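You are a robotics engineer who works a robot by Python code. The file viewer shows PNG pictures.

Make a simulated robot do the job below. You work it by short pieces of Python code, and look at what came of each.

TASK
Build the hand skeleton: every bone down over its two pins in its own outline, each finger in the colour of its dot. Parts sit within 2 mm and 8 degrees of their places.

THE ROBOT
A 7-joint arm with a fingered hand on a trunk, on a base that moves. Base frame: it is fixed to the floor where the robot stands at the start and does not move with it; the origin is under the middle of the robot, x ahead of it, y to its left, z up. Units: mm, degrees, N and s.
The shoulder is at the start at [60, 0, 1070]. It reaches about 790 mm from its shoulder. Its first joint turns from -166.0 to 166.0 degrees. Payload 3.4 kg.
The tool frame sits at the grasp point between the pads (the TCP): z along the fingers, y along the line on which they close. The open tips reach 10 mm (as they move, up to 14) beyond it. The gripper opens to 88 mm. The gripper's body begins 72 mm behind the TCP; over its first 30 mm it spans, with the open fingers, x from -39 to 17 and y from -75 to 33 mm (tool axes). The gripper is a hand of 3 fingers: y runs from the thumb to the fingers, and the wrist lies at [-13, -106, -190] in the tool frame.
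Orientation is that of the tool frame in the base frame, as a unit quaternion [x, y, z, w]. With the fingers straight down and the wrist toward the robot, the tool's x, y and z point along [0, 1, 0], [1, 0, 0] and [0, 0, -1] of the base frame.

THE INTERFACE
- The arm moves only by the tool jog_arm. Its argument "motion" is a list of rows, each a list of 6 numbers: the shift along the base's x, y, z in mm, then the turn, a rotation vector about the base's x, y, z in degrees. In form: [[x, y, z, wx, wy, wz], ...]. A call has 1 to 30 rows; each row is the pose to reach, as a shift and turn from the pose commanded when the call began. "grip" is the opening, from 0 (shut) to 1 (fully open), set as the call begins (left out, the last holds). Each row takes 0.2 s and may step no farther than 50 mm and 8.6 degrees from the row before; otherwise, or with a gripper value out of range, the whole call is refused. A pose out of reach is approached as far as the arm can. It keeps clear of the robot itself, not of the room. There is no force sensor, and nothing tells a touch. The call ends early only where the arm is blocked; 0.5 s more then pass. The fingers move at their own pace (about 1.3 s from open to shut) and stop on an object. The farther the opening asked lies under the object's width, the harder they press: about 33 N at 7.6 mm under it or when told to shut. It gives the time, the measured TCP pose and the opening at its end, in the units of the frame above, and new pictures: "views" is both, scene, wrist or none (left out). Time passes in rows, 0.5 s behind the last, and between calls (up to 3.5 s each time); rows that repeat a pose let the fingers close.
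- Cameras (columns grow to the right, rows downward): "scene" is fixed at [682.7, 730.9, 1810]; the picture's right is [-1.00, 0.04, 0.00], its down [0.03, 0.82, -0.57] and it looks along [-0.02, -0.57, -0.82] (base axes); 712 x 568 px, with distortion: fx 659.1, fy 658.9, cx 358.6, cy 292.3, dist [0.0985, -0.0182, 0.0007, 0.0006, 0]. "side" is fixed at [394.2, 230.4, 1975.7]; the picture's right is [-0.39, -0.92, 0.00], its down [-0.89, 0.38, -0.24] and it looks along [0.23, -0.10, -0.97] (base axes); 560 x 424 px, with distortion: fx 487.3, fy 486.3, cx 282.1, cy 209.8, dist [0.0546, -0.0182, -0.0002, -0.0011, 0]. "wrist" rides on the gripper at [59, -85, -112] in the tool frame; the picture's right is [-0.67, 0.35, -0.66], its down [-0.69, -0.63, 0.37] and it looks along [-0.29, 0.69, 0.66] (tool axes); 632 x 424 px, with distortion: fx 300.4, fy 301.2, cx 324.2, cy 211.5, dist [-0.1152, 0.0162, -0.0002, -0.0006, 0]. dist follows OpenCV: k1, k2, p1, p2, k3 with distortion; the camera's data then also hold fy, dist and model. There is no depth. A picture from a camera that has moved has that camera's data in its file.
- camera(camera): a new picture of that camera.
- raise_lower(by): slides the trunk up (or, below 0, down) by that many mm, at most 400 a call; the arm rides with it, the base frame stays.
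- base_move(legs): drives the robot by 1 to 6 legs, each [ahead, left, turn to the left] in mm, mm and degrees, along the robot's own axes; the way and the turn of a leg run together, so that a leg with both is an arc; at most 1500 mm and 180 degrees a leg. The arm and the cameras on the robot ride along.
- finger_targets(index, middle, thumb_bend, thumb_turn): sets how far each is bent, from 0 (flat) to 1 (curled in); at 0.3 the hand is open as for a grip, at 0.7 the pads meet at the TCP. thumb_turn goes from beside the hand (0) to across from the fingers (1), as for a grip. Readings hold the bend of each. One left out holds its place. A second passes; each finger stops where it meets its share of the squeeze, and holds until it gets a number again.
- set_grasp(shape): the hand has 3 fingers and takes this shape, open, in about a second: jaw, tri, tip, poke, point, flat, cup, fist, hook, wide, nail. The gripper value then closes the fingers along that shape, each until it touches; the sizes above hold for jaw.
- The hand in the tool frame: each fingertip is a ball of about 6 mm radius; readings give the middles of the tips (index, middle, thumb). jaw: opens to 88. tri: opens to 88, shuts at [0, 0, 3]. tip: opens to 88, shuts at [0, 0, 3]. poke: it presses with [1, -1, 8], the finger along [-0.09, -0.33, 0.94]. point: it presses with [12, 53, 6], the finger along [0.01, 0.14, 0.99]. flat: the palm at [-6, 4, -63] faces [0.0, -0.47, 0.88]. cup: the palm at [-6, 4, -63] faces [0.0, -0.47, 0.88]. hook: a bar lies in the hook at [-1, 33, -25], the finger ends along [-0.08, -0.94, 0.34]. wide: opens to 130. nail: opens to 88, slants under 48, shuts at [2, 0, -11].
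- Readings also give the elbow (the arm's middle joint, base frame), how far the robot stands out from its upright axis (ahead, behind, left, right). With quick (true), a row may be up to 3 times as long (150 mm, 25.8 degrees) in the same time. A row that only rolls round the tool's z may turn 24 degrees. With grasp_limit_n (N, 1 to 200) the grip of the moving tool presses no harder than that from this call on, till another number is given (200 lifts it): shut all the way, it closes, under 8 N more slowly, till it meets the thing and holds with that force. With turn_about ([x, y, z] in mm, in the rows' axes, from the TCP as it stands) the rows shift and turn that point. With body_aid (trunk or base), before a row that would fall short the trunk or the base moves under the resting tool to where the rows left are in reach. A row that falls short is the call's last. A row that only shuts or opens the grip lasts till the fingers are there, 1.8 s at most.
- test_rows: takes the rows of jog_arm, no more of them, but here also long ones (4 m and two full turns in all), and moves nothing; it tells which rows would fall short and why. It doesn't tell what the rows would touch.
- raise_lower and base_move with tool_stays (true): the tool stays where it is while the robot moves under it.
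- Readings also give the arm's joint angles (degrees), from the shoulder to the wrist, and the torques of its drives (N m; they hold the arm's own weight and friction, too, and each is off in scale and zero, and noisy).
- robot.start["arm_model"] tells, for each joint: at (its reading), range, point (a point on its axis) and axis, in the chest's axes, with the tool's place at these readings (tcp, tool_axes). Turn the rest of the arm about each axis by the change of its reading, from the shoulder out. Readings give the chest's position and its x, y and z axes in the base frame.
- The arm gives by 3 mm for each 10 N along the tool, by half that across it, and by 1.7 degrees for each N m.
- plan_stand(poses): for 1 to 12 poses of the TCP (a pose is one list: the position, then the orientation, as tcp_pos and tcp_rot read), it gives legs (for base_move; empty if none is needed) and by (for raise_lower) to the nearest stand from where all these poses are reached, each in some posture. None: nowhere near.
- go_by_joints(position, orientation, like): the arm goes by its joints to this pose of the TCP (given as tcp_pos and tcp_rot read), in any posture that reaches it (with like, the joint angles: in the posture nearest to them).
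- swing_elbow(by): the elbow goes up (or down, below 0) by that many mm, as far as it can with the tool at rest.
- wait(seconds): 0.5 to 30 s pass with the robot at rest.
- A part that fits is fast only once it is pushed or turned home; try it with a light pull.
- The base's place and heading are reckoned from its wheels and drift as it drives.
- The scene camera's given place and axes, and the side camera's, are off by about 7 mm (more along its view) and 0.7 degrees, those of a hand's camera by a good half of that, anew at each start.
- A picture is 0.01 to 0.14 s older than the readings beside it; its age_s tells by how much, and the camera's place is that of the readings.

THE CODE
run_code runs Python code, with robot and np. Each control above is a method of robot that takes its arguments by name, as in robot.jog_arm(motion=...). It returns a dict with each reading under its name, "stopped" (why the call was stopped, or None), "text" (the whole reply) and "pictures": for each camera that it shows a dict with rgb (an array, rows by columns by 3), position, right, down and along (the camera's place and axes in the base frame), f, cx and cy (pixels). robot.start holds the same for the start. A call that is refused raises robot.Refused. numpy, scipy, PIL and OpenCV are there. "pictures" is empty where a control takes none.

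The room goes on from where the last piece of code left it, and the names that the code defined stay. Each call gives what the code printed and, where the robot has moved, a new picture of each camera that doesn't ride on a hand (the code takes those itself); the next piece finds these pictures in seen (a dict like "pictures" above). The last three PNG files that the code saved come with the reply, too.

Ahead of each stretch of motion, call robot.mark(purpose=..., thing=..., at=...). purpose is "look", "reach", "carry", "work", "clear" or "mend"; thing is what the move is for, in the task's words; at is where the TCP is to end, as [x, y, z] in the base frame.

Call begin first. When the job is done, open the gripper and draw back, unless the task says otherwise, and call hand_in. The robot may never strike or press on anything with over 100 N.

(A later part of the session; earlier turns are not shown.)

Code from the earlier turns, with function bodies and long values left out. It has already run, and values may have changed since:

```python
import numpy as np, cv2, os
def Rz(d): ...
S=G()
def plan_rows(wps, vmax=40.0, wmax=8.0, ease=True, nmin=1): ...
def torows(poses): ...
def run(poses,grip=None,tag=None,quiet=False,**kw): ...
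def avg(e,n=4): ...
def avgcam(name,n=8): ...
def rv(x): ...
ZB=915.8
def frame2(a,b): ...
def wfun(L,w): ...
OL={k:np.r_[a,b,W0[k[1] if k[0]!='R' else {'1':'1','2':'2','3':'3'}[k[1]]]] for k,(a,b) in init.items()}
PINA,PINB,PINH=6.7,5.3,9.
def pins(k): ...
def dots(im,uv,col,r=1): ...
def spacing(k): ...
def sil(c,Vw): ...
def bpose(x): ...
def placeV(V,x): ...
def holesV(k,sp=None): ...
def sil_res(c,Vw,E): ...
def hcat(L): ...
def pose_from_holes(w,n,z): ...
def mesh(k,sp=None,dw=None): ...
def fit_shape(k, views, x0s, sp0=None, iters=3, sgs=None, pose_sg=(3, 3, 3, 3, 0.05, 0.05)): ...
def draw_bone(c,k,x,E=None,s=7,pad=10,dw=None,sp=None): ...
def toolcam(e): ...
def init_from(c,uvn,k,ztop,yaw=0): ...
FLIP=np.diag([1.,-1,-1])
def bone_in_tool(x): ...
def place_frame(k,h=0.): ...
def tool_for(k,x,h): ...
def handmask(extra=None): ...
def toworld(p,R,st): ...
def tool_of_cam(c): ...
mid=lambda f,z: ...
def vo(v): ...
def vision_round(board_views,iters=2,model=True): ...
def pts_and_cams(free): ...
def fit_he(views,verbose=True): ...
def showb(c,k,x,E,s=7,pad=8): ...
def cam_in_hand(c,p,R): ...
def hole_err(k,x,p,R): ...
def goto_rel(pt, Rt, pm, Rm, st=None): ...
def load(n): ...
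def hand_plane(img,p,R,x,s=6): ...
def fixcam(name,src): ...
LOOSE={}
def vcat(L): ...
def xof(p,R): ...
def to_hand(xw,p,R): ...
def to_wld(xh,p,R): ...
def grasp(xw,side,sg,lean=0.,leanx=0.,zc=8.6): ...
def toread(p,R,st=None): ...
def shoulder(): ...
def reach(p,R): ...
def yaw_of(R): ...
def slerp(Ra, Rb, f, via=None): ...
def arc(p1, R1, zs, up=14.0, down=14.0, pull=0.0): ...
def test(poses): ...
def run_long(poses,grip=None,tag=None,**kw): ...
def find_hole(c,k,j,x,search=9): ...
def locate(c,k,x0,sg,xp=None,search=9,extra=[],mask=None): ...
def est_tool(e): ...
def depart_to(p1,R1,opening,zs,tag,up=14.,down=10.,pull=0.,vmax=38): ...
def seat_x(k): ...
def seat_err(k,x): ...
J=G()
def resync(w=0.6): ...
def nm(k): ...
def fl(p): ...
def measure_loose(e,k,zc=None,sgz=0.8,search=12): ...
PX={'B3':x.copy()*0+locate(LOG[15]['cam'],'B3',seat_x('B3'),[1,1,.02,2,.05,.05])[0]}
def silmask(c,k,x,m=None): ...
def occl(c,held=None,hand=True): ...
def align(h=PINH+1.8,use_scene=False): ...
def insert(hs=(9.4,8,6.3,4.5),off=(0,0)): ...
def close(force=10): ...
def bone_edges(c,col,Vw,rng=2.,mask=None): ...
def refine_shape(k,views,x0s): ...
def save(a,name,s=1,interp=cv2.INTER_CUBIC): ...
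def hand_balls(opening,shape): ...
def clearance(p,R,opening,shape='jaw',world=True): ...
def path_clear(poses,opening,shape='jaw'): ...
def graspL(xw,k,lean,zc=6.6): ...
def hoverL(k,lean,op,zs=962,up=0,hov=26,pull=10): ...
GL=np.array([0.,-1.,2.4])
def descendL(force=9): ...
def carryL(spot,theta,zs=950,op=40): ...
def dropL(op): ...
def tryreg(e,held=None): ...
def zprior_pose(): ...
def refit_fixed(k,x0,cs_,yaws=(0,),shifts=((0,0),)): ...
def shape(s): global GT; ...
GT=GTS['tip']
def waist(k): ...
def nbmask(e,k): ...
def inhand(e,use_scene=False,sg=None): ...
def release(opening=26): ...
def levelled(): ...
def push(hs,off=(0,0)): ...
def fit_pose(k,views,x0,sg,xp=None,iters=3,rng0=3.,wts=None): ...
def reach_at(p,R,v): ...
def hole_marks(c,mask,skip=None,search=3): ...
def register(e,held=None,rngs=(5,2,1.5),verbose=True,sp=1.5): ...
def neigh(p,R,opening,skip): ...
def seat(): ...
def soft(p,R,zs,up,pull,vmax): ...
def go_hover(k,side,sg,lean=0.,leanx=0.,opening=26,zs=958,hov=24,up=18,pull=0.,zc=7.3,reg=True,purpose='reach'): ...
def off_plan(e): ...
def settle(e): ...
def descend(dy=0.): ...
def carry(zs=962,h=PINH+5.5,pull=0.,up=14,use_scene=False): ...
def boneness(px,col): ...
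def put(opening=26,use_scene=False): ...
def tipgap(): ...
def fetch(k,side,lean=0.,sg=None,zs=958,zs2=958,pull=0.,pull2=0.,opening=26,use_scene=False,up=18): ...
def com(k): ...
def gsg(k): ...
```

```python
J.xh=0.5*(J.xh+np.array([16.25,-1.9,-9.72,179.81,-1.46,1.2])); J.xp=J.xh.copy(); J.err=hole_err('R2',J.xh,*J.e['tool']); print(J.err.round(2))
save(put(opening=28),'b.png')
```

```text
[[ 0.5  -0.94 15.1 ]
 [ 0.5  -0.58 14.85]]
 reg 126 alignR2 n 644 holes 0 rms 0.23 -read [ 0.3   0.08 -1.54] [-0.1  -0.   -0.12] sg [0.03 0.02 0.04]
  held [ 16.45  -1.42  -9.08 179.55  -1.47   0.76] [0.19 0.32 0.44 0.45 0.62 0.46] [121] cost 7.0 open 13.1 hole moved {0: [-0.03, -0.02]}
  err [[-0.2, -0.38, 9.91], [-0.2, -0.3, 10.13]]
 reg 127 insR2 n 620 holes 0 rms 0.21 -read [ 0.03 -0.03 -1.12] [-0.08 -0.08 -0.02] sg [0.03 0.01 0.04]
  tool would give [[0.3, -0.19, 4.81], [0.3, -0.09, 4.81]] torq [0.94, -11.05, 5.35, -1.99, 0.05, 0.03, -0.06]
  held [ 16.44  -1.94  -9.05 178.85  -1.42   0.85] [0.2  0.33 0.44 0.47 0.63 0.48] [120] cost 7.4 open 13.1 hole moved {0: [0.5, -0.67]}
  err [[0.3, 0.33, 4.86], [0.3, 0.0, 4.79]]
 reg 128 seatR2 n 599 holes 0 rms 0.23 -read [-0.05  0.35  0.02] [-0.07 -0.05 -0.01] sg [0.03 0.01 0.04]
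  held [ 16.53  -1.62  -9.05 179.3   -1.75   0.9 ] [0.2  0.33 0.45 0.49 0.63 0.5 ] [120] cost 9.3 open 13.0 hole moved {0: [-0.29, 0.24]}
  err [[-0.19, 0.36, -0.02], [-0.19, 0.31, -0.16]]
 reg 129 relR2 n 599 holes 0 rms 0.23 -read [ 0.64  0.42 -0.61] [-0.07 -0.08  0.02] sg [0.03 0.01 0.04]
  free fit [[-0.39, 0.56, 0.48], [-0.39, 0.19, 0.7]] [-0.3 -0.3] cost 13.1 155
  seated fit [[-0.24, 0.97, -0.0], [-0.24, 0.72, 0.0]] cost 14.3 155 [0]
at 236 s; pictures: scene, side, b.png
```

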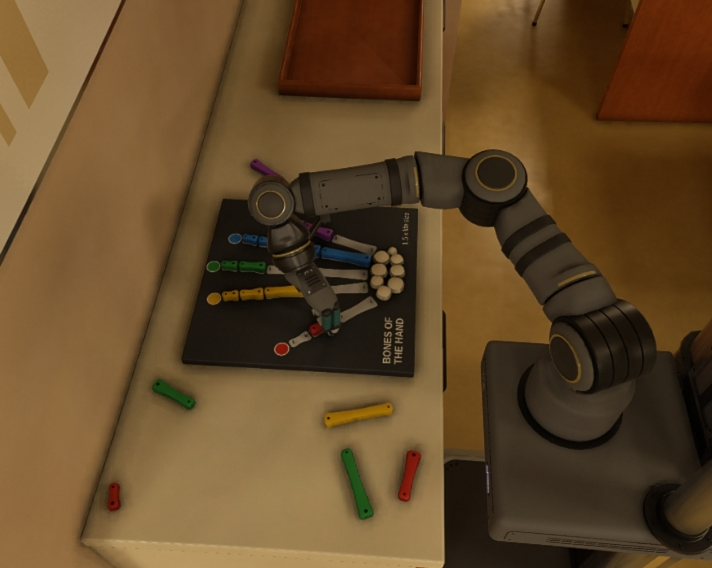

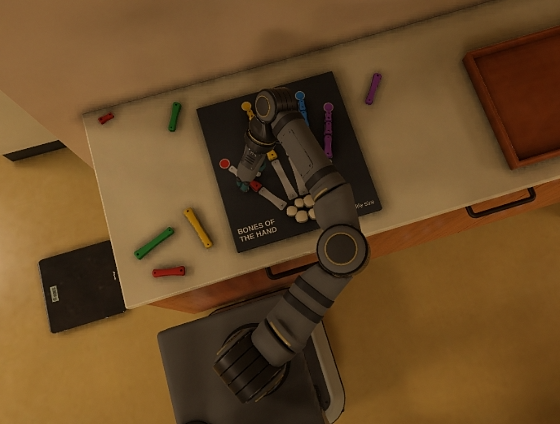

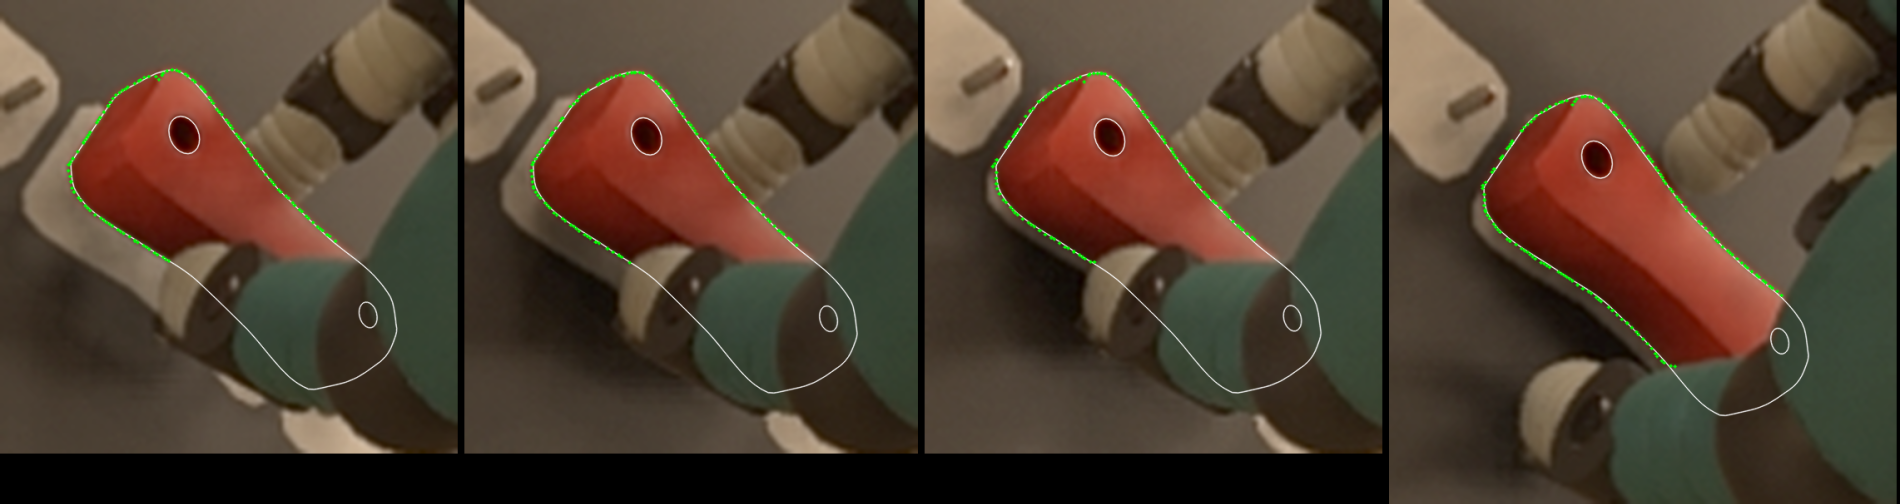

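```python
k='G2'
for side,lean in[('A',-5),('A',0),('B',0),('B',10)]:
    pg,Rg=grasp(LOOSE[k],side,gsg(k),lean,0,7.3); xh=to_hand(LOOSE[k],pg,Rg); pt,Rt=tool_for(k,xh,0)
    print(k,side,lean,'pick yaw %.0f reach %.0f'%(yaw_of(Rg),reach(pg,Rg)),clearance(pg,Rg,26,'tip'),'| place yaw %.0f reach %.0f'%(yaw_of(Rt),reach(pt,Rt)),neigh(pt,Rt,24,k))
fetch('G2','A',-5,sg=gsg('G2'),use_scene=True,opening=28,pull=15,pull2=30)
```

```text
G2 A -5 pick yaw 58 reach 541 (32.8, 9, 990.0) | place yaw -96 reach 466 (10.5, 'B2', 1)
G2 A 0 pick yaw 58 reach 557 (26.3, 9, 990.0) | place yaw -96 reach 450 (10.6, 'B2', 1)
G2 B 0 pick yaw -122 reach 635 (-48.8, 13, 990.0) | place yaw 84 reach 558 (8.9, 'Y2', 1)
G2 B 10 pick yaw -122 reach 661 (-67.1, 13, 989.0) | place yaw 84 reach 531 (8.1, 'Y2', 1)
G2 yaw 58 reach 541 place reach 466 (32.8, 9, 990.0) (99, None, None)
t 238.9 tcp [946.1 278.5 930.2] err [ 1.439  0.071 -4.139] rot [ 0.15  0.2  -0.26] open 28.4 q [33.6, 74.8, 72.9, 51.9, -39.6, 60.4, -58.8] trunk [-544.0, 46.0]
 reg 130 hovG2 n 0 holes 3 rms 0.00 -read [-0.18  0.19  0.74] [ 0.07 -0.03  0.02] sg [0.58 0.53 0.58]
 no reg AssertionError()
 loose G2 in hand [-26.86   2.76 -31.94   0.08  -0.05  -4.91] d [ 0.32  0.69  0.09 -0.17  0.04 -0.18] holes [1] n 164 cost 15.8
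 reg 131 downG2 n 0 holes 2 rms 0.00 -read [ 0.54 -0.25  0.57] [ 0.05 -0.03 -0.01] sg [0.66 0.57 0.61]
 no reg AssertionError()
 loose G2 in hand [-28.79  -0.21 -15.32  -0.3    0.2   -5.45] d [ 1.19  0.73  0.24  0.02  0.05 -0.23] holes [1] n 171 cost 20.8
  bone off plan (world) [ 0.58  1.27 -2.62]
 reg 132 down2G2 n 0 holes 2 rms 0.00 -read [-0.29 -0.63  0.38] [ 0.05 -0.03  0.  ] sg [0.67 0.57 0.6 ]
 no reg AssertionError()
 loose G2 in hand [-29.47   0.81 -12.85  -0.28   0.19  -5.47] d [ 0.55 -0.41  0.28  0.12  0.03 -0.21] holes [1] n 170 cost 20.4
  bone off plan (world) [ 0.43  0.15 -0.1 ]
 grip 10.5 [0.65, 0.95, 0.66, 1.0] [[0.6, 11.1, 3.1], [-8.1, -1.9, -43.7], [-0.3, -11.2, 1.9]] 
  x [-29.69  -1.41 -13.2    0.86   0.43  -5.74] d [ 0.1  -1.92 -0.22  1.14  0.26 -0.47] [1] 169 cost 11.1
G2 place yaw -97 reach 470 (10.9, 'Y2', 4)
t 248.0 tcp [787.9  55.5 940.5] err [ 1.554 -0.501  0.194] rot [-0.37 -0.12 -0.01] open 10.6 q [25.5, 38.1, 18.7, 83.9, -54.4, 69.3, 103.3] trunk [-544.0, 46.0]
 reg 134 overG2 n 605 holes 17 rms 0.19 -read [-0.52  0.31 -0.75] [-0.08 -0.02  0.08] sg [0.03 0.02 0.05]
  wrist only [-30.55  -2.07 -12.07   2.1    0.64  -4.63] [0.21 0.23 0.36 0.23 0.65 0.33]
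  held [-30.3   -1.81 -11.56   2.32   0.54  -4.79] [0.17 0.22 0.32 0.23 0.64 0.32] [151, 69] cost 18.9 open 10.6 hole moved {1: [0.3, 1.57]}
  err [[0.2, -0.01, 14.42], [0.17, 1.58, 13.61]]
at 248 s; pictures: scene, side, a.png
```

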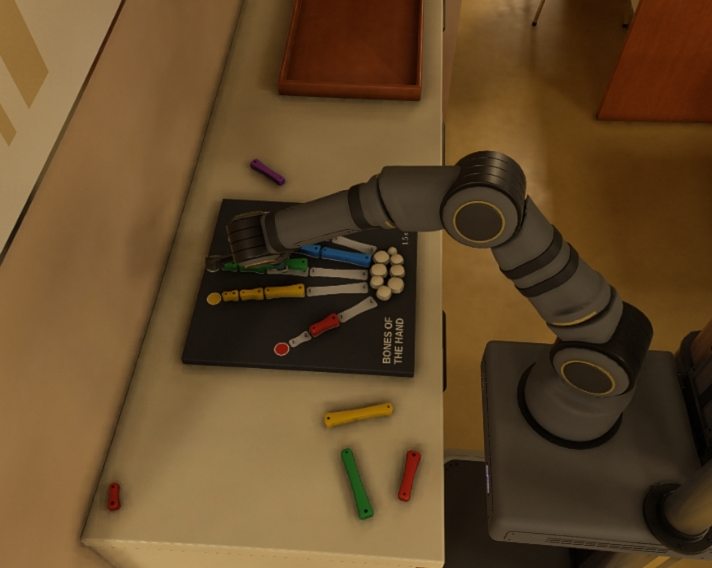

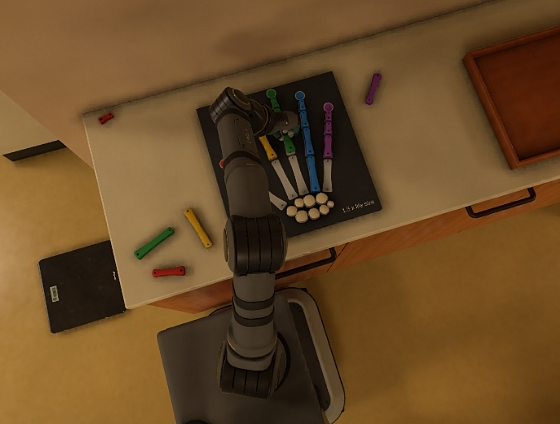

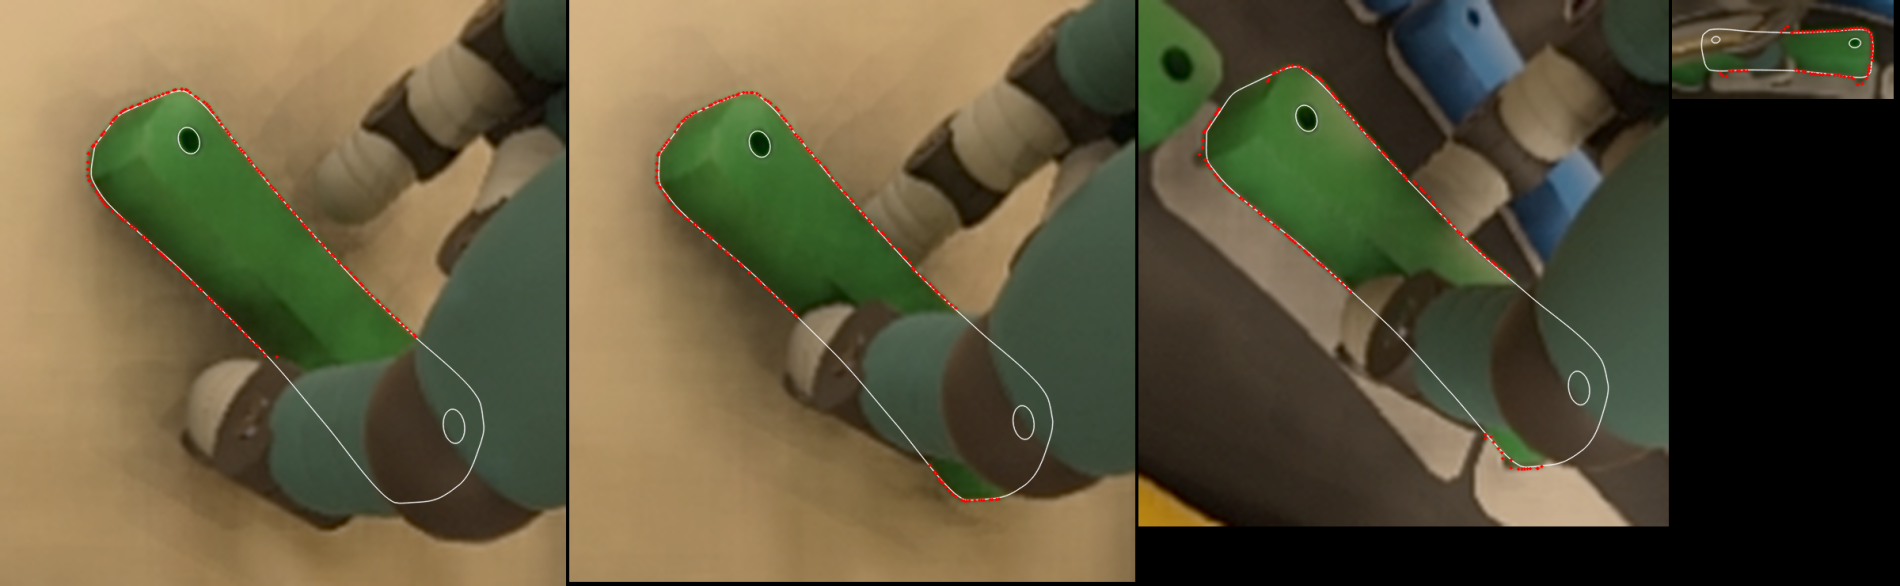

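```python
save(put(opening=24),'b.png')
```

```text
reg 135 alignG2 n 600 holes 17 rms 0.21 -read [-0.28  0.26  0.2 ] [-0.11 -0.03  0.02] sg [0.03 0.02 0.04]
  held [-29.86  -2.03 -13.08   1.76   0.87  -6.07] [0.2  0.23 0.35 0.22 0.65 0.31] [157] cost 20.3 open 11.0 hole moved {1: [0.35, -1.18]}
  err [[-1.23, 0.03, 8.12], [-1.24, -0.49, 9.11]]
second align
 reg 136 alignG2 n 592 holes 17 rms 0.20 -read [-0.33  0.49 -0.3 ] [-0.05 -0.05 -0.03] sg [0.03 0.02 0.04]
  held [-29.98  -1.96 -12.96   1.59   0.84  -5.82] [0.22 0.23 0.36 0.24 0.66 0.34] [144] cost 19.4 open 11.0 hole moved {1: [0.01, 0.03]}
  err [[0.6, 0.02, 10.23], [0.6, -0.29, 10.48]]
 reg 137 insG2 n 579 holes 17 rms 0.20 -read [-0.45  0.17  0.16] [-0.06 -0.01  0.09] sg [0.03 0.02 0.04]
  tool would give [[-0.64, 0.2, 4.44], [-0.64, 0.03, 4.16]] torq [0.03, -11.37, 1.19, -4.28, -0.18, -0.05, 0.02]
  held [-30.69  -2.24 -10.3    1.56   0.53  -0.95] [0.23 0.26 0.41 0.3  0.65 0.46] [142] cost 14.1 open 11.4 hole moved {1: [-3.21, 0.22]}
  err [[-1.06, -0.01, 7.16], [-1.3, -0.3, 1.92]]
 reg 138 pushG2 n 591 holes 16 rms 0.20 -read [-0.58  0.48  0.95] [-0.06 -0.02 -0.  ] sg [0.03 0.02 0.04]
  tool would give [[0.27, 0.05, 4.36], [0.27, 0.33, 4.42]] torq [-0.43, -10.98, 1.27, -4.71, -0.36, -0.67, 0.11]
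  held [-30.97  -0.92  -8.44   0.1    1.01   0.94] [0.32 0.43 0.66 0.39 0.78 0.58] [136] cost 10.1 open 12.0 hole moved {1: [0.02, -0.45]}
  err [[-0.16, 1.42, 9.18], [-0.56, 0.16, 2.44]]
NOT SEATED
at 251 s; pictures: scene, side, b.png
```

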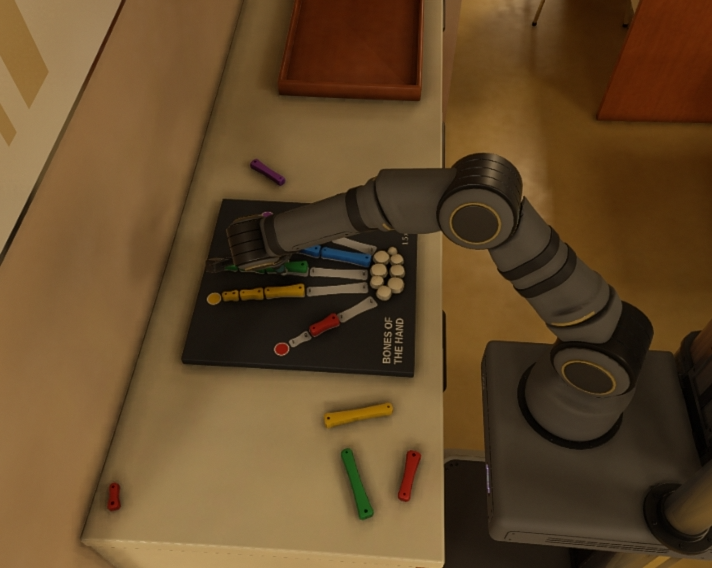

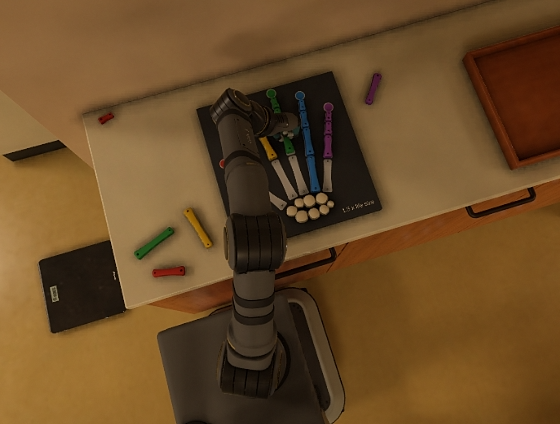

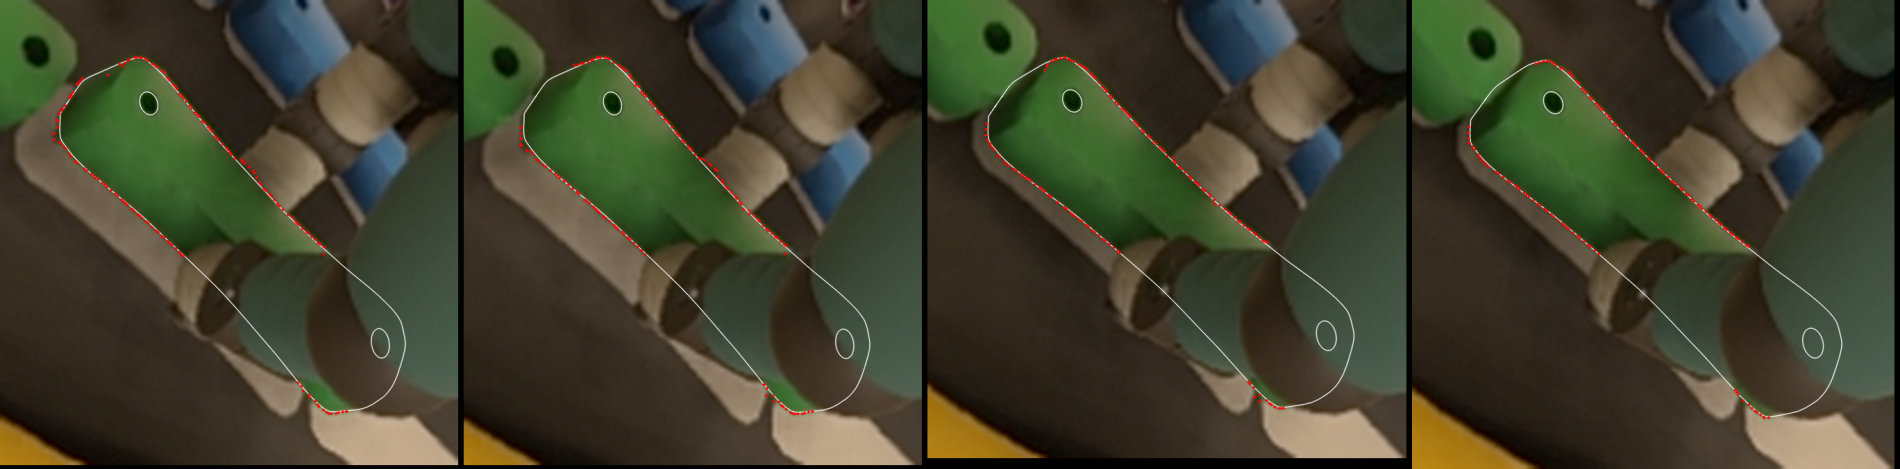

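```python
k='G2'; e=J.e
cs=fixcam('scene',avgcam('scene',6)); cd=fixcam('side',avgcam('side',6))
xb=to_wld(J.xh,*e['tool']); print(xb.round(2), seat_x(k).round(2), pins(k))
ims=[showb(cs,k,xb,np.zeros((0,2)),12,8),showb(cd,k,xb,np.zeros((0,2)),14,8)]
save(hcat(ims),'a.png')
```

```text
[758.21  58.89 924.98  -7.16   0.44   6.61] [758.22  57.46 915.8   -5.91   0.     0.  ] [[758.218  57.462]
 [816.414  51.435]]
at 251 s; pictures: a.png
```

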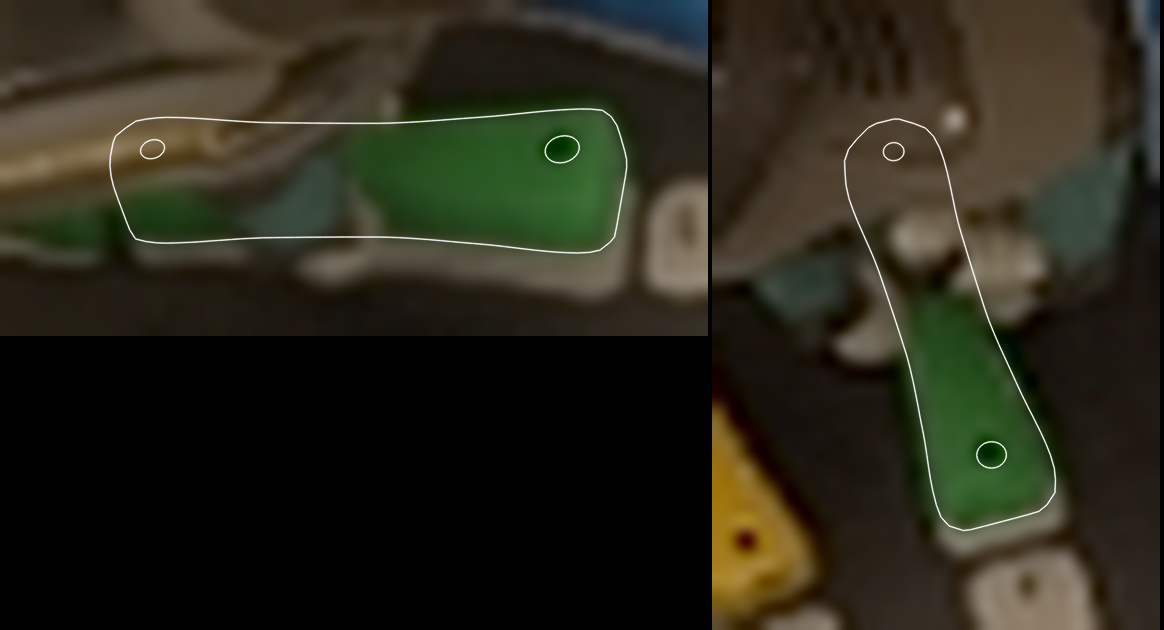

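```python
t=toolcam(e); m=nbmask(e,k)
chs=cam_in_hand(cs,*e['tool']); chd=cam_in_hand(cd,*e['tool'])
def msk(c):
    ms=np.zeros(c['rgb'].shape[:2],np.uint8)
    for j,xx in PX.items():
        if j[0]==k[0]: silmask(c,j,xx,ms)
    return cv2.dilate(ms,np.ones((5,5),np.uint8))>0
for nmv,V in (('w',[(t,J.hs,m)]),('w+scene',[(t,J.hs,m),(chs,{},msk(cs))]),('w+side',[(t,J.hs,m),(chd,{},msk(cd))]),('all',[(t,J.hs,m),(chs,{},msk(cs)),(chd,{},msk(cd))])):
    x2,s2,Es2,f2=fit_pose(k,V,J.xh,(2,2,1.0,10,1.5,6),xp=J.xp,rng0=1.5,iters=3)
    print(nmv,x2.round(2),s2.round(2),[len(E) for E in Es2],hole_err(k,x2,*e['tool']).round(2).tolist())
# bias check of the fixed cams on seated neighbours
for j in ('Y2','B1','R2','B2'):
    for cn,c in(('scene',cs),('side',cd)):
        x,sg,Es,f=fit_pose(j,[(c,{},None)],seat_x(j),[3,3,.02,5,.01,.01],rng0=1.5,iters=3); print(j,cn,seat_err(j,x),len(Es[0]),'wrist said',seat_err(j,PX[j]))
save(hcat([showb(t,k,x2,Es2[0],5,16),showb(chs,k,x2,Es2[1],10,6),showb(chd,k,x2,Es2[2],12,6)]),'a.png'); print(S.r['fingertips'],S.r['bend'])
```

```text
w [-30.96  -0.91  -8.42   0.11   0.92   0.92] [0.32 0.42 0.65 0.38 0.78 0.57] [139] [[-0.15, 1.43, 9.2], [-0.54, 0.17, 2.49]]
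w+scene [-30.89  -0.8   -8.26   0.12   0.8    0.88] [0.21 0.33 0.5  0.35 0.75 0.53] [138, 71] [[-0.06, 1.54, 9.35], [-0.45, 0.3, 2.67]]
w+side [-30.85  -0.66  -8.05   0.12   0.83   0.92] [0.23 0.23 0.37 0.38 0.76 0.57] [139, 45] [[0.01, 1.68, 9.56], [-0.39, 0.43, 2.84]]
all [-30.83  -0.67  -8.06   0.12   0.71   0.88] [0.2  0.23 0.35 0.35 0.74 0.53] [139, 70, 45] [[0.02, 1.67, 9.54], [-0.37, 0.43, 2.86]]
Y2 scene [[-0.22, 0.11, 0.0], [-0.22, 0.1, 0.0]] 72 wrist said [[-0.42, -0.43, -0.0], [-0.42, -0.52, 0.0]]
Y2 side [[0.22, 0.21, 0.0], [0.22, 0.54, 0.0]] 26 wrist said [[-0.42, -0.43, -0.0], [-0.42, -0.52, 0.0]]
B1 scene [[0.9, 0.26, -0.0], [0.9, 0.89, -0.0]] 92 wrist said [[-0.52, -0.42, -0.0], [-0.52, -0.96, 0.0]]
B1 side [[-3.3, 0.45, -0.0], [-3.3, 0.81, -0.0]] 84 wrist said [[-0.52, -0.42, -0.0], [-0.52, -0.96, 0.0]]
R2 scene [[-0.08, 0.87, -0.0], [-0.08, 0.92, -0.0]] 82 wrist said [[-0.24, 0.97, -0.0], [-0.24, 0.72, 0.0]]
R2 side [[0.0, 0.0, 0.0], [0.0, 0.0, 0.0]] 0 wrist said [[-0.24, 0.97, -0.0], [-0.24, 0.72, 0.0]]
B2 scene [[-0.27, 1.66, -0.0], [-0.27, 2.06, -0.0]] 35 wrist said [[0.43, 0.22, 0.0], [0.43, -0.04, -0.0]]
B2 side [[-0.88, 0.46, -0.0], [-0.88, -0.12, -0.0]] 62 wrist said [[0.43, 0.22, 0.0], [0.43, -0.04, -0.0]]
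[[0.6, 11.1, 3.1], [-8.4, -2.3, -48.9], [1.3, -9.8, 2.0]] [0.65, 1.0, 0.65, 1.0]
at 251 s; pictures: a.png
```

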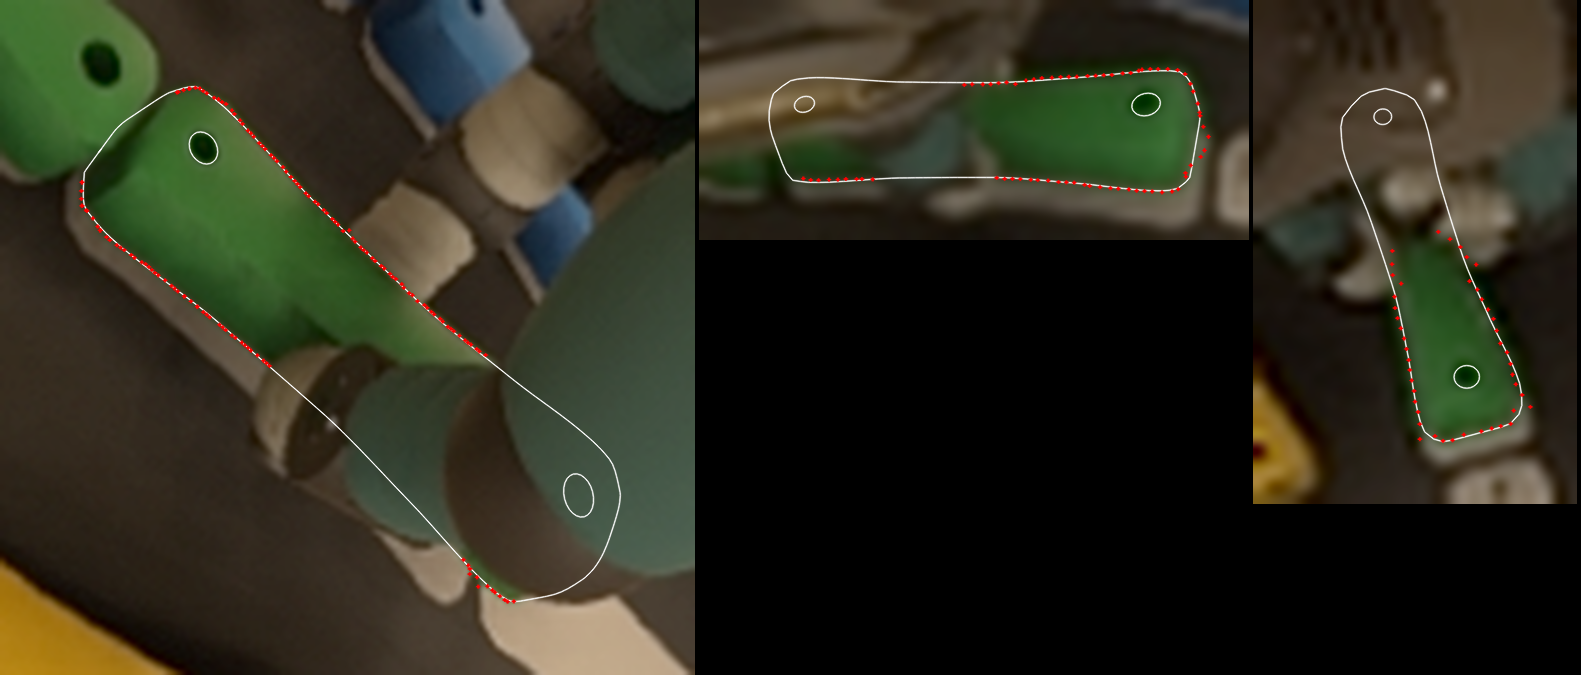

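```python
def bone_from_err(k,err,roll=0.):
    P=pins(k); d,n=frame2(*P); err=np.array(err,float)
    Q=np.array([np.r_[P[i]+err[i,0]*d+err[i,1]*n,ZB+err[i,2]] for i in(0,1)]); ex=Q[1]-Q[0]; ex/=np.linalg.norm(ex)
    ey=np.cross([0,0,1],ex); ey/=np.linalg.norm(ey); R=np.c_[ex,ey,np.cross(ex,ey)]
    return Q.mean(0)-ex*spacing(k)/2,R
def tool_from_err(k,xh,err):
    pb,Rb=bone_in_tool(xh); pw,Rw=bone_from_err(k,err); R=Rw@Rb.T; return pw-R@pb,R
def steer(errs,tag='fix',sg=(2,2,1.0,10,1.5,6),use_scene=True):
    k=J.k; pm,Rm=J.e['tool']; W=[goto_rel(*tool_from_err(k,J.xh,er),pm,Rm) for er in errs]
    e=run(W,tag=tag+k,quiet=True); avg(e,3); register(e,(k,J.xh)); J.e=e
    print('  tool would give',hole_err(k,J.xh,*e['tool']).round(2).tolist()); return inhand(e,use_scene,sg)
J.xh=np.array([-30.89,-0.8,-8.26,0.12,0.8,0.88]); J.xp=J.xh.copy()
robot.mark(purpose='mend',thing=nm(k),at=fl(tool_for(k,J.xh,0)[0]))
a=steer([[[-0.1,0.6,9.5],[-0.3,0.2,2.8]],[[-0.1,-0.1,9.2],[-0.3,0.0,2.9]],[[-0.1,-0.2,8.2],[-0.2,0,3.0]],[[0,-0.1,6.5],[0,0,3.0]]]); save(a,'a.png')
```

```text
reg 139 fixG2 n 598 holes 17 rms 0.22 -read [ 0.07 -0.03 -0.63] [-0.11 -0.03  0.02] sg [0.03 0.02 0.04]
  tool would give [[-0.17, 0.17, 5.18], [-0.28, 0.18, 1.52]]
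  wrist only [-30.7   -0.81  -9.38   0.28   0.85  -0.97] [0.32 0.36 0.56 0.33 0.78 0.48]
  held [-30.83  -0.85  -9.4    0.16   0.94  -0.74] [0.21 0.29 0.44 0.29 0.75 0.42] [138, 55] cost 11.5 open 12.1 hole moved {1: [0.94, -0.04]}
  err [[-0.16, 0.1, 4.04], [-0.19, 0.18, 2.03]]
at 253 s; pictures: scene, side, a.png
```

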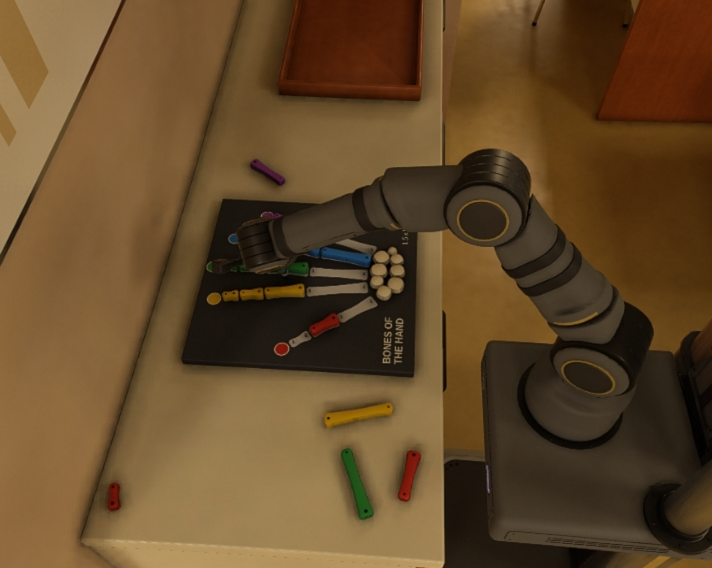

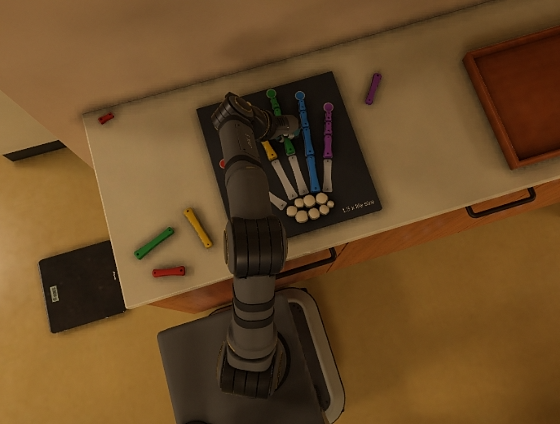

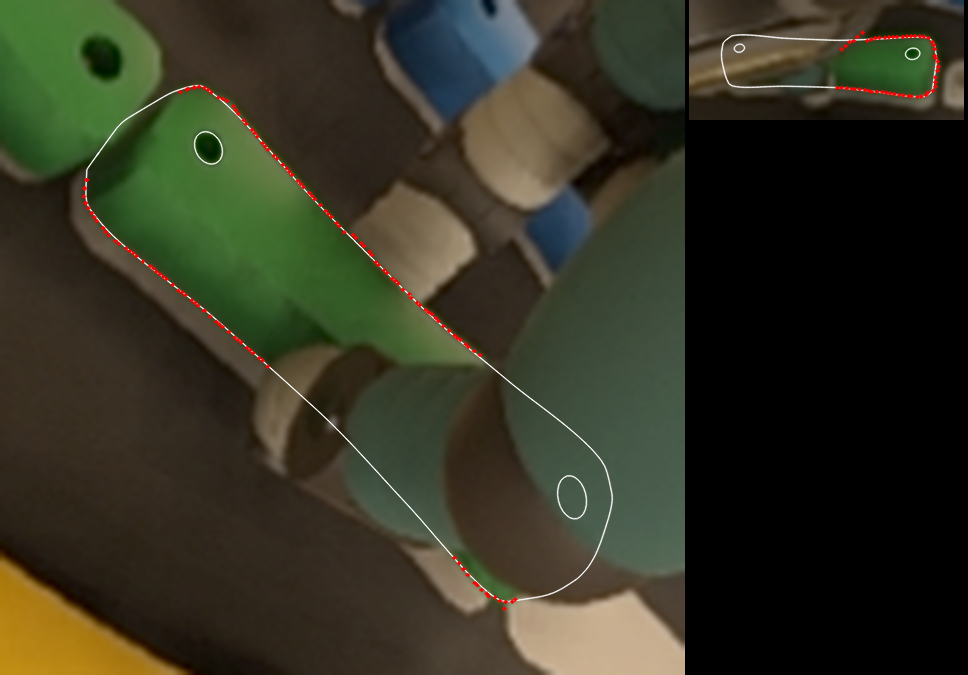

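```python
J.xp=J.xh.copy(); robot.mark(purpose='carry',thing=nm(k),at=fl(tool_for(k,J.xh,0)[0]))
a=steer([[[-0.1,0,1.8],[-0.1,0,1.0]],[[0,0,0.2],[0,0,0.2]]],tag='seat')
if J.err[:,2].max()<2.2: b=release(24); save(hcat([a,b]),'a.png')
else: save(a,'a.png')
```

```text
reg 140 seatG2 n 579 holes 17 rms 0.21 -read [-0.28 -0.01  0.14] [-0.02 -0.07  0.01] sg [0.03 0.02 0.04]
  tool would give [[-0.28, 0.21, 1.18], [-0.28, 0.29, 1.16]]
  wrist only [-30.82  -0.8   -9.36  -0.12   0.89  -0.69] [0.3  0.41 0.62 0.36 0.78 0.51]
  held [-30.55  -0.63  -9.16   0.13   0.75  -1.08] [0.22 0.37 0.54 0.34 0.75 0.5 ] [138, 50] cost 9.6 open 12.1 hole moved {1: [0.13, -0.35]}
  err [[-0.0, 0.42, 1.42], [-0.0, 0.48, 1.74]]
 reg 141 relG2 n 604 holes 17 rms 0.20 -read [-1.09 -0.53 -0.75] [-0.   -0.04  0.03] sg [0.03 0.02 0.04]
  free fit [[-0.62, 0.47, 1.04], [-0.64, -0.22, -0.17]] [-0.4  1.2] cost 11.9 137
  seated fit [[-0.35, -0.29, 0.0], [-0.35, -0.05, -0.0]] cost 12.2 136 [1]
at 255 s; pictures: scene, side, a.png
```

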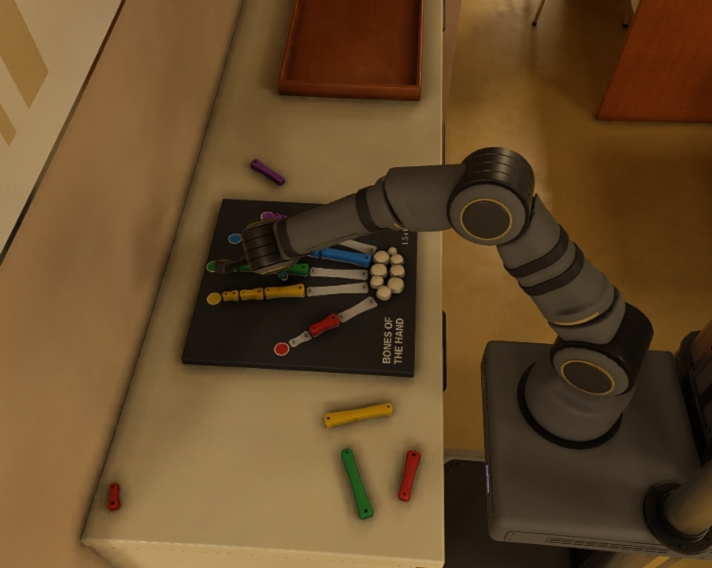

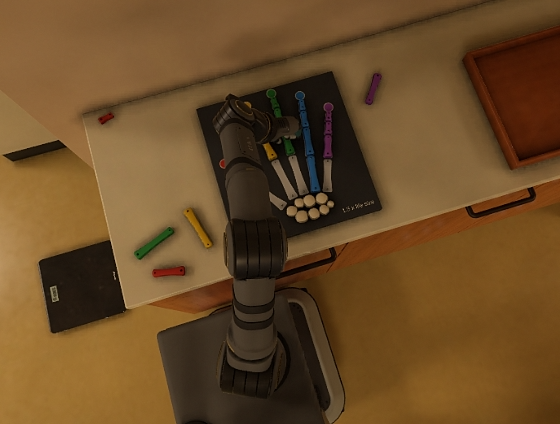

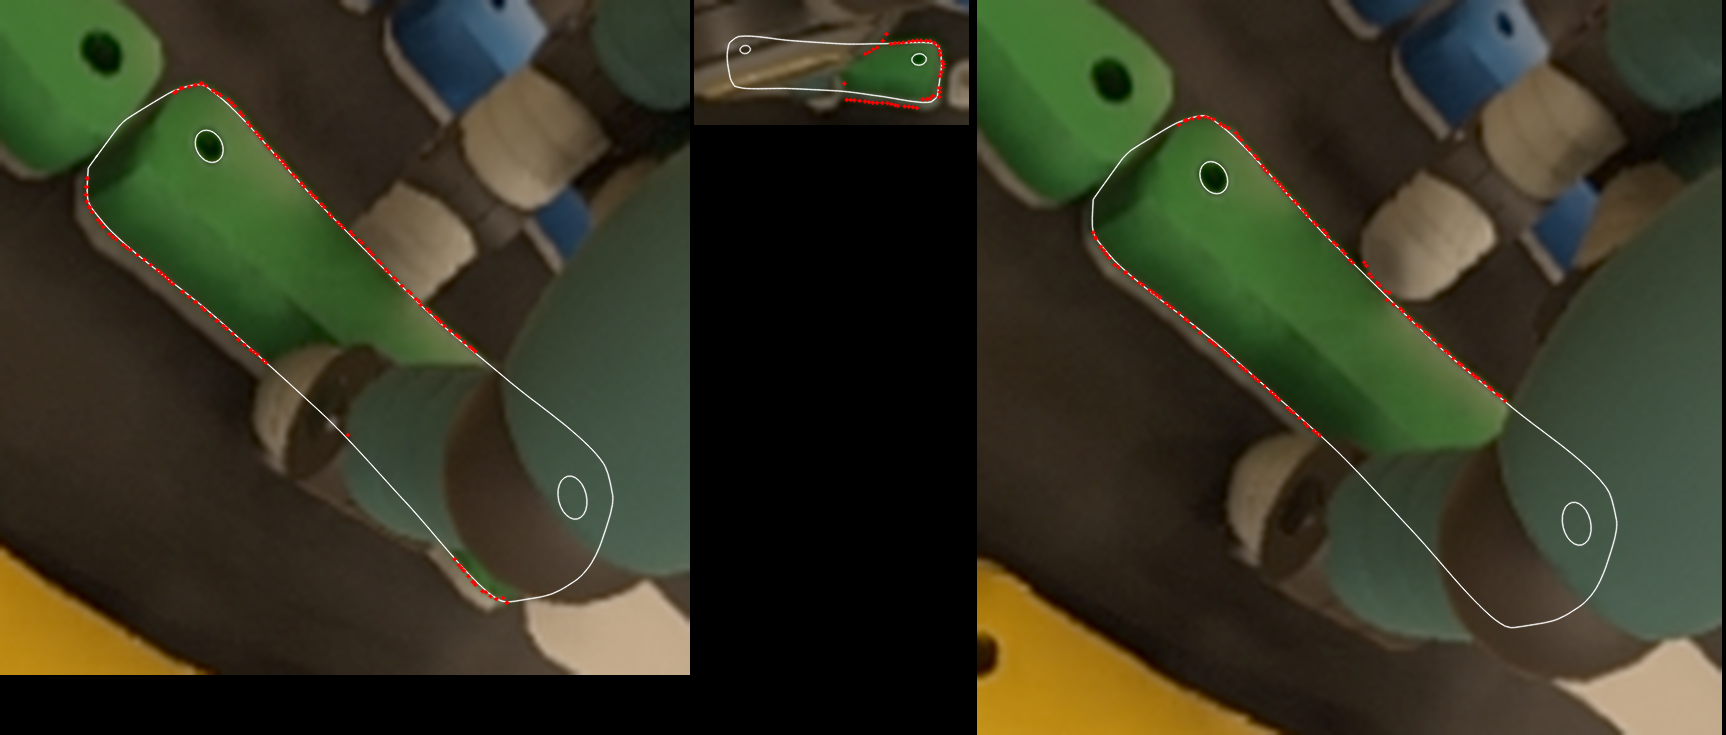

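```python
k='R3'
cs=fixcam('scene',avgcam('scene',4)); cd=fixcam('side',avgcam('side',4))
for j in LOOSE:
    b=refit_fixed(j,LOOSE[j],[cs,cd]); print(j,(b[1]-LOOSE[j])[[0,1,3]].round(1),[len(E) for E in b[3]])
for lean in (20,25,30,35):
    pg,Rg=graspL(LOOSE[k],k,lean); print(lean,pg.round(1),'yaw %.0f reach %.0f'%(yaw_of(Rg),reach(pg,Rg)),clearance(pg,Rg,51,'tip'),clearance(pg+[0,0,26],Rg,51,'tip'))
print(GL,GT,[ (j,spacing(j)) for j in('R3','P3','Y4')],OL['P3'][1]-OL['P3'][0],OL['Y4'][1]-OL['Y4'][0], seat_x('R3'))
pg,Rg=graspL(LOOSE[k],k,30)
poses=plan_rows(arc(*toread(pg+[0,0,26],Rg),962,22,8,10),vmax=32); print(len(poses),test(poses),test([toread(pg,Rg)]))
```

```text
G1 [-0.1 -0.2  0. ] [179, 99]
P1 [-0.1 -0.3 -0.3] [90, 82]
R1 [0.2 0.4 0. ] [135, 88]
R3 [-0.5  0.1 -0.2] [81, 43]
Y1 [ 0.5 -0.3 -0.2] [179, 101]
20 [1008.4  423.7  909. ] yaw 99 reach 609 (-5.0, 12, 976.0) (-5.0, 12, 1002.0)
25 [1008.2  423.6  908.9] yaw 99 reach 593 (10.3, 4, 967.0) (10.3, 4, 993.0)
30 [1008.   423.6  908.8] yaw 99 reach 578 (10.3, 4, 957.0) (10.3, 4, 983.0)
35 [1007.8  423.6  908.7] yaw 99 reach 564 (10.4, 4, 947.0) (10.4, 4, 973.0)
[ 0.  -1.   2.4] [ 0.  -1.   2.6] [('R3', np.float64(22.45832659648714)), ('P3', np.float64(17.78302272193443)), ('Y4', np.float64(13.377287634760364))] 30.03302272193443 25.627287634760364 [754.173 186.097 915.8    30.132   0.      0.   ]
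would fall short: row 25, 27 (row 25: the arm is stretched; short by 13.0 mm and 224.0 degrees; no clear posture reaches the last pose from here; it does with the base 100.0 mm ahead and 0.0 to the left; it does with the tool turned by [5.0, -30.0, 0.0] degrees about the base axes; with body_aid the robot looks for a place from which the rows are in reach)
fingertips at the last pose, as now bent (base frame): [[1000.0, 445.0, 932.0], [988.0, 421.0, 975.0], [1006.0, 409.0, 932.0]]
would fall short: row 1 (row 1: joint 6 at its end (1 is at the shoulder); short by 293.0 mm and 113.0 degrees; no clear posture reaches the last pose from here; it does with the base 100.0 mm ahead and 0.0 to the left; it does with the tool turned by [-7.0, -12.0, -5.0] degrees about the base axes; with body_aid the robot looks for a place from which the rows are in reach)
fingertips at the last pose, as now bent (base frame): [[1000.0, 445.0, 906.0], [988.0, 421.0, 949.0], [1006.0, 409.0, 906.0]]
27 False False
at 255 s; pictures: scene, side
```

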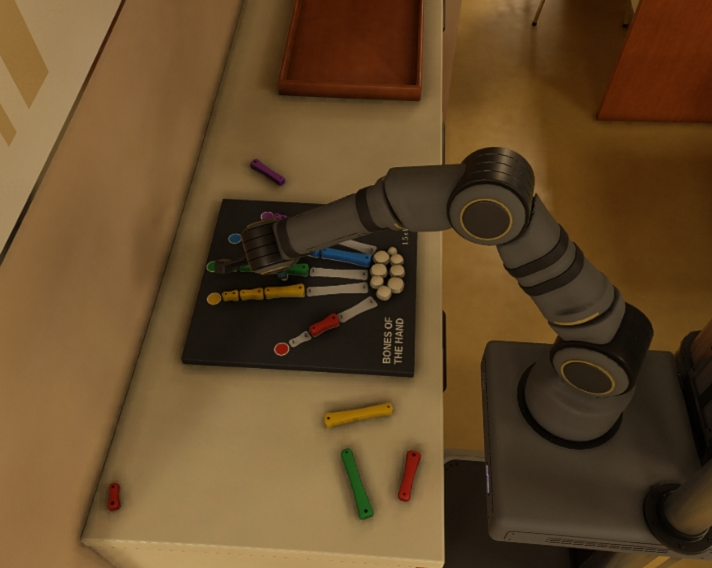

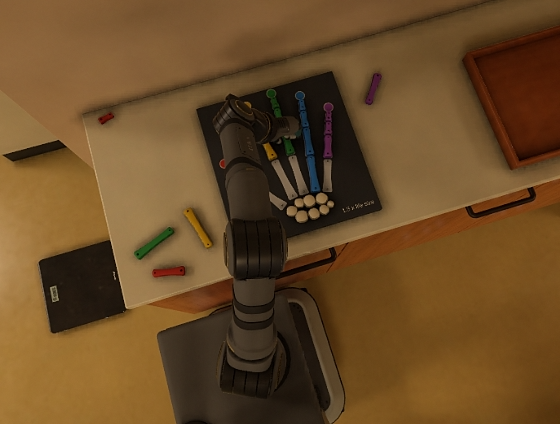

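```python
print(shoulder(),S.r['joint angles'])
def graspL2(xw,k,lean,flip=False,zc=6.6,leanx=0.):
    pb,Rb=bpose(xw); R=Rb@Rz(-90)@rv([0,lean,0])@(Rz(180) if flip else np.eye(3))@rv([-leanx,0,0])@FLIP
    return pb+Rb@[spacing(k)/2-0.3,0,zc]-R@GL,R
def arc2(p1,R1,Rmid,zs,up,down,pull):
    W=arc(p1,R1,zs,up,down,pull); R0=S.R; out=[]; i0=1 if up>0 else 0
    for i,(p,R) in enumerate(W):
        j=i-i0+1
        if 1<=j<=16: f=j/16; R=slerp(R0,Rmid,2*f) if f<=.5 else slerp(Rmid,R1,2*f-1)
        out.append((p,R))
    return out
for flip in (False,True):
  for lean in (30,35,40,45):
    pg,Rg=graspL2(LOOSE[k],k,lean,flip); pr,Rr=toread(pg,Rg)
    Rm=Rz(0-yaw_of(S.R))@S.R if not flip else slerp(S.R,Rr,.5)
    W=arc2(pr+[0,0,26],Rr,Rm,962,22,8,30)[::2]+[(pr+[0,0,26],Rr),(pr,Rr)]
    print(flip,lean,'yaw %.0f reach %.0f'%(yaw_of(Rg),reach(pg,Rg)),clearance(pg,Rg,51,'tip'),robot.test_rows(motion=torows(W))['text'][:150])
```

```text
[ 358.795  302.023 1070.506] [25.8, 35.8, 17.5, 90.2, -56.2, 61.6, 108.9]
False 30 yaw 99 reach 578 (10.3, 4, 957.0) would fall short: row 9, 10, 11 (row 9: the arm is stretched; short by 40.0 mm and 215.0 degrees; no clear posture reaches the last pose from here; it
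False 35 yaw 99 reach 564 (10.4, 4, 947.0) would fall short: row 9 (row 9: the arm is stretched; short by 40.0 mm and 216.0 degrees; another posture of the arm reaches the last pose; with body_
False 40 yaw 99 reach 550 (10.4, 4, 936.0) would fall short: row 9 (row 9: the arm is stretched; short by 41.0 mm and 217.0 degrees; another posture of the arm reaches the last pose; with body_
False 45 yaw 99 reach 537 (10.4, 4, 925.0) would fall short: row 9 (row 9: the arm is stretched; short by 40.0 mm and 218.0 degrees; another posture of the arm reaches the last pose; with body_
True 30 yaw -81 reach 561 (6.4, 0, 970.0) every row is in reach
fingertips at the last pose, as now bent (base frame): [[1007.0, 407.0, 906.0], [974.0, 423.0, 941.0], [1000.0, 443.0, 906.0]]
True 35 yaw -81 reach 548 (6.6, 0, 963.0) every row is in reach
fingertips at the last pose, as now bent (base frame): [[1007.0, 407.0, 906.0], [971.0, 422.0, 938.0], [1000.0, 443.0, 906.0]]
True 40 yaw -81 reach 536 (6.8, 0, 956.0) every row is in reach
fingertips at the last pose, as now bent (base frame): [[1007.0, 407.0, 906.0], [969.0, 422.0, 935.0], [1000.0, 443.0, 906.0]]
True 45 yaw -81 reach 525 (7.1, 0, 948.0) every row is in reach
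fingertips at the last pose, as now bent (base frame): [[1007.0, 407.0, 906.0], [966.0, 421.0, 932.0], [1000.0, 443.0, 906.0]]
at 255 s; pictures: scene, side
```

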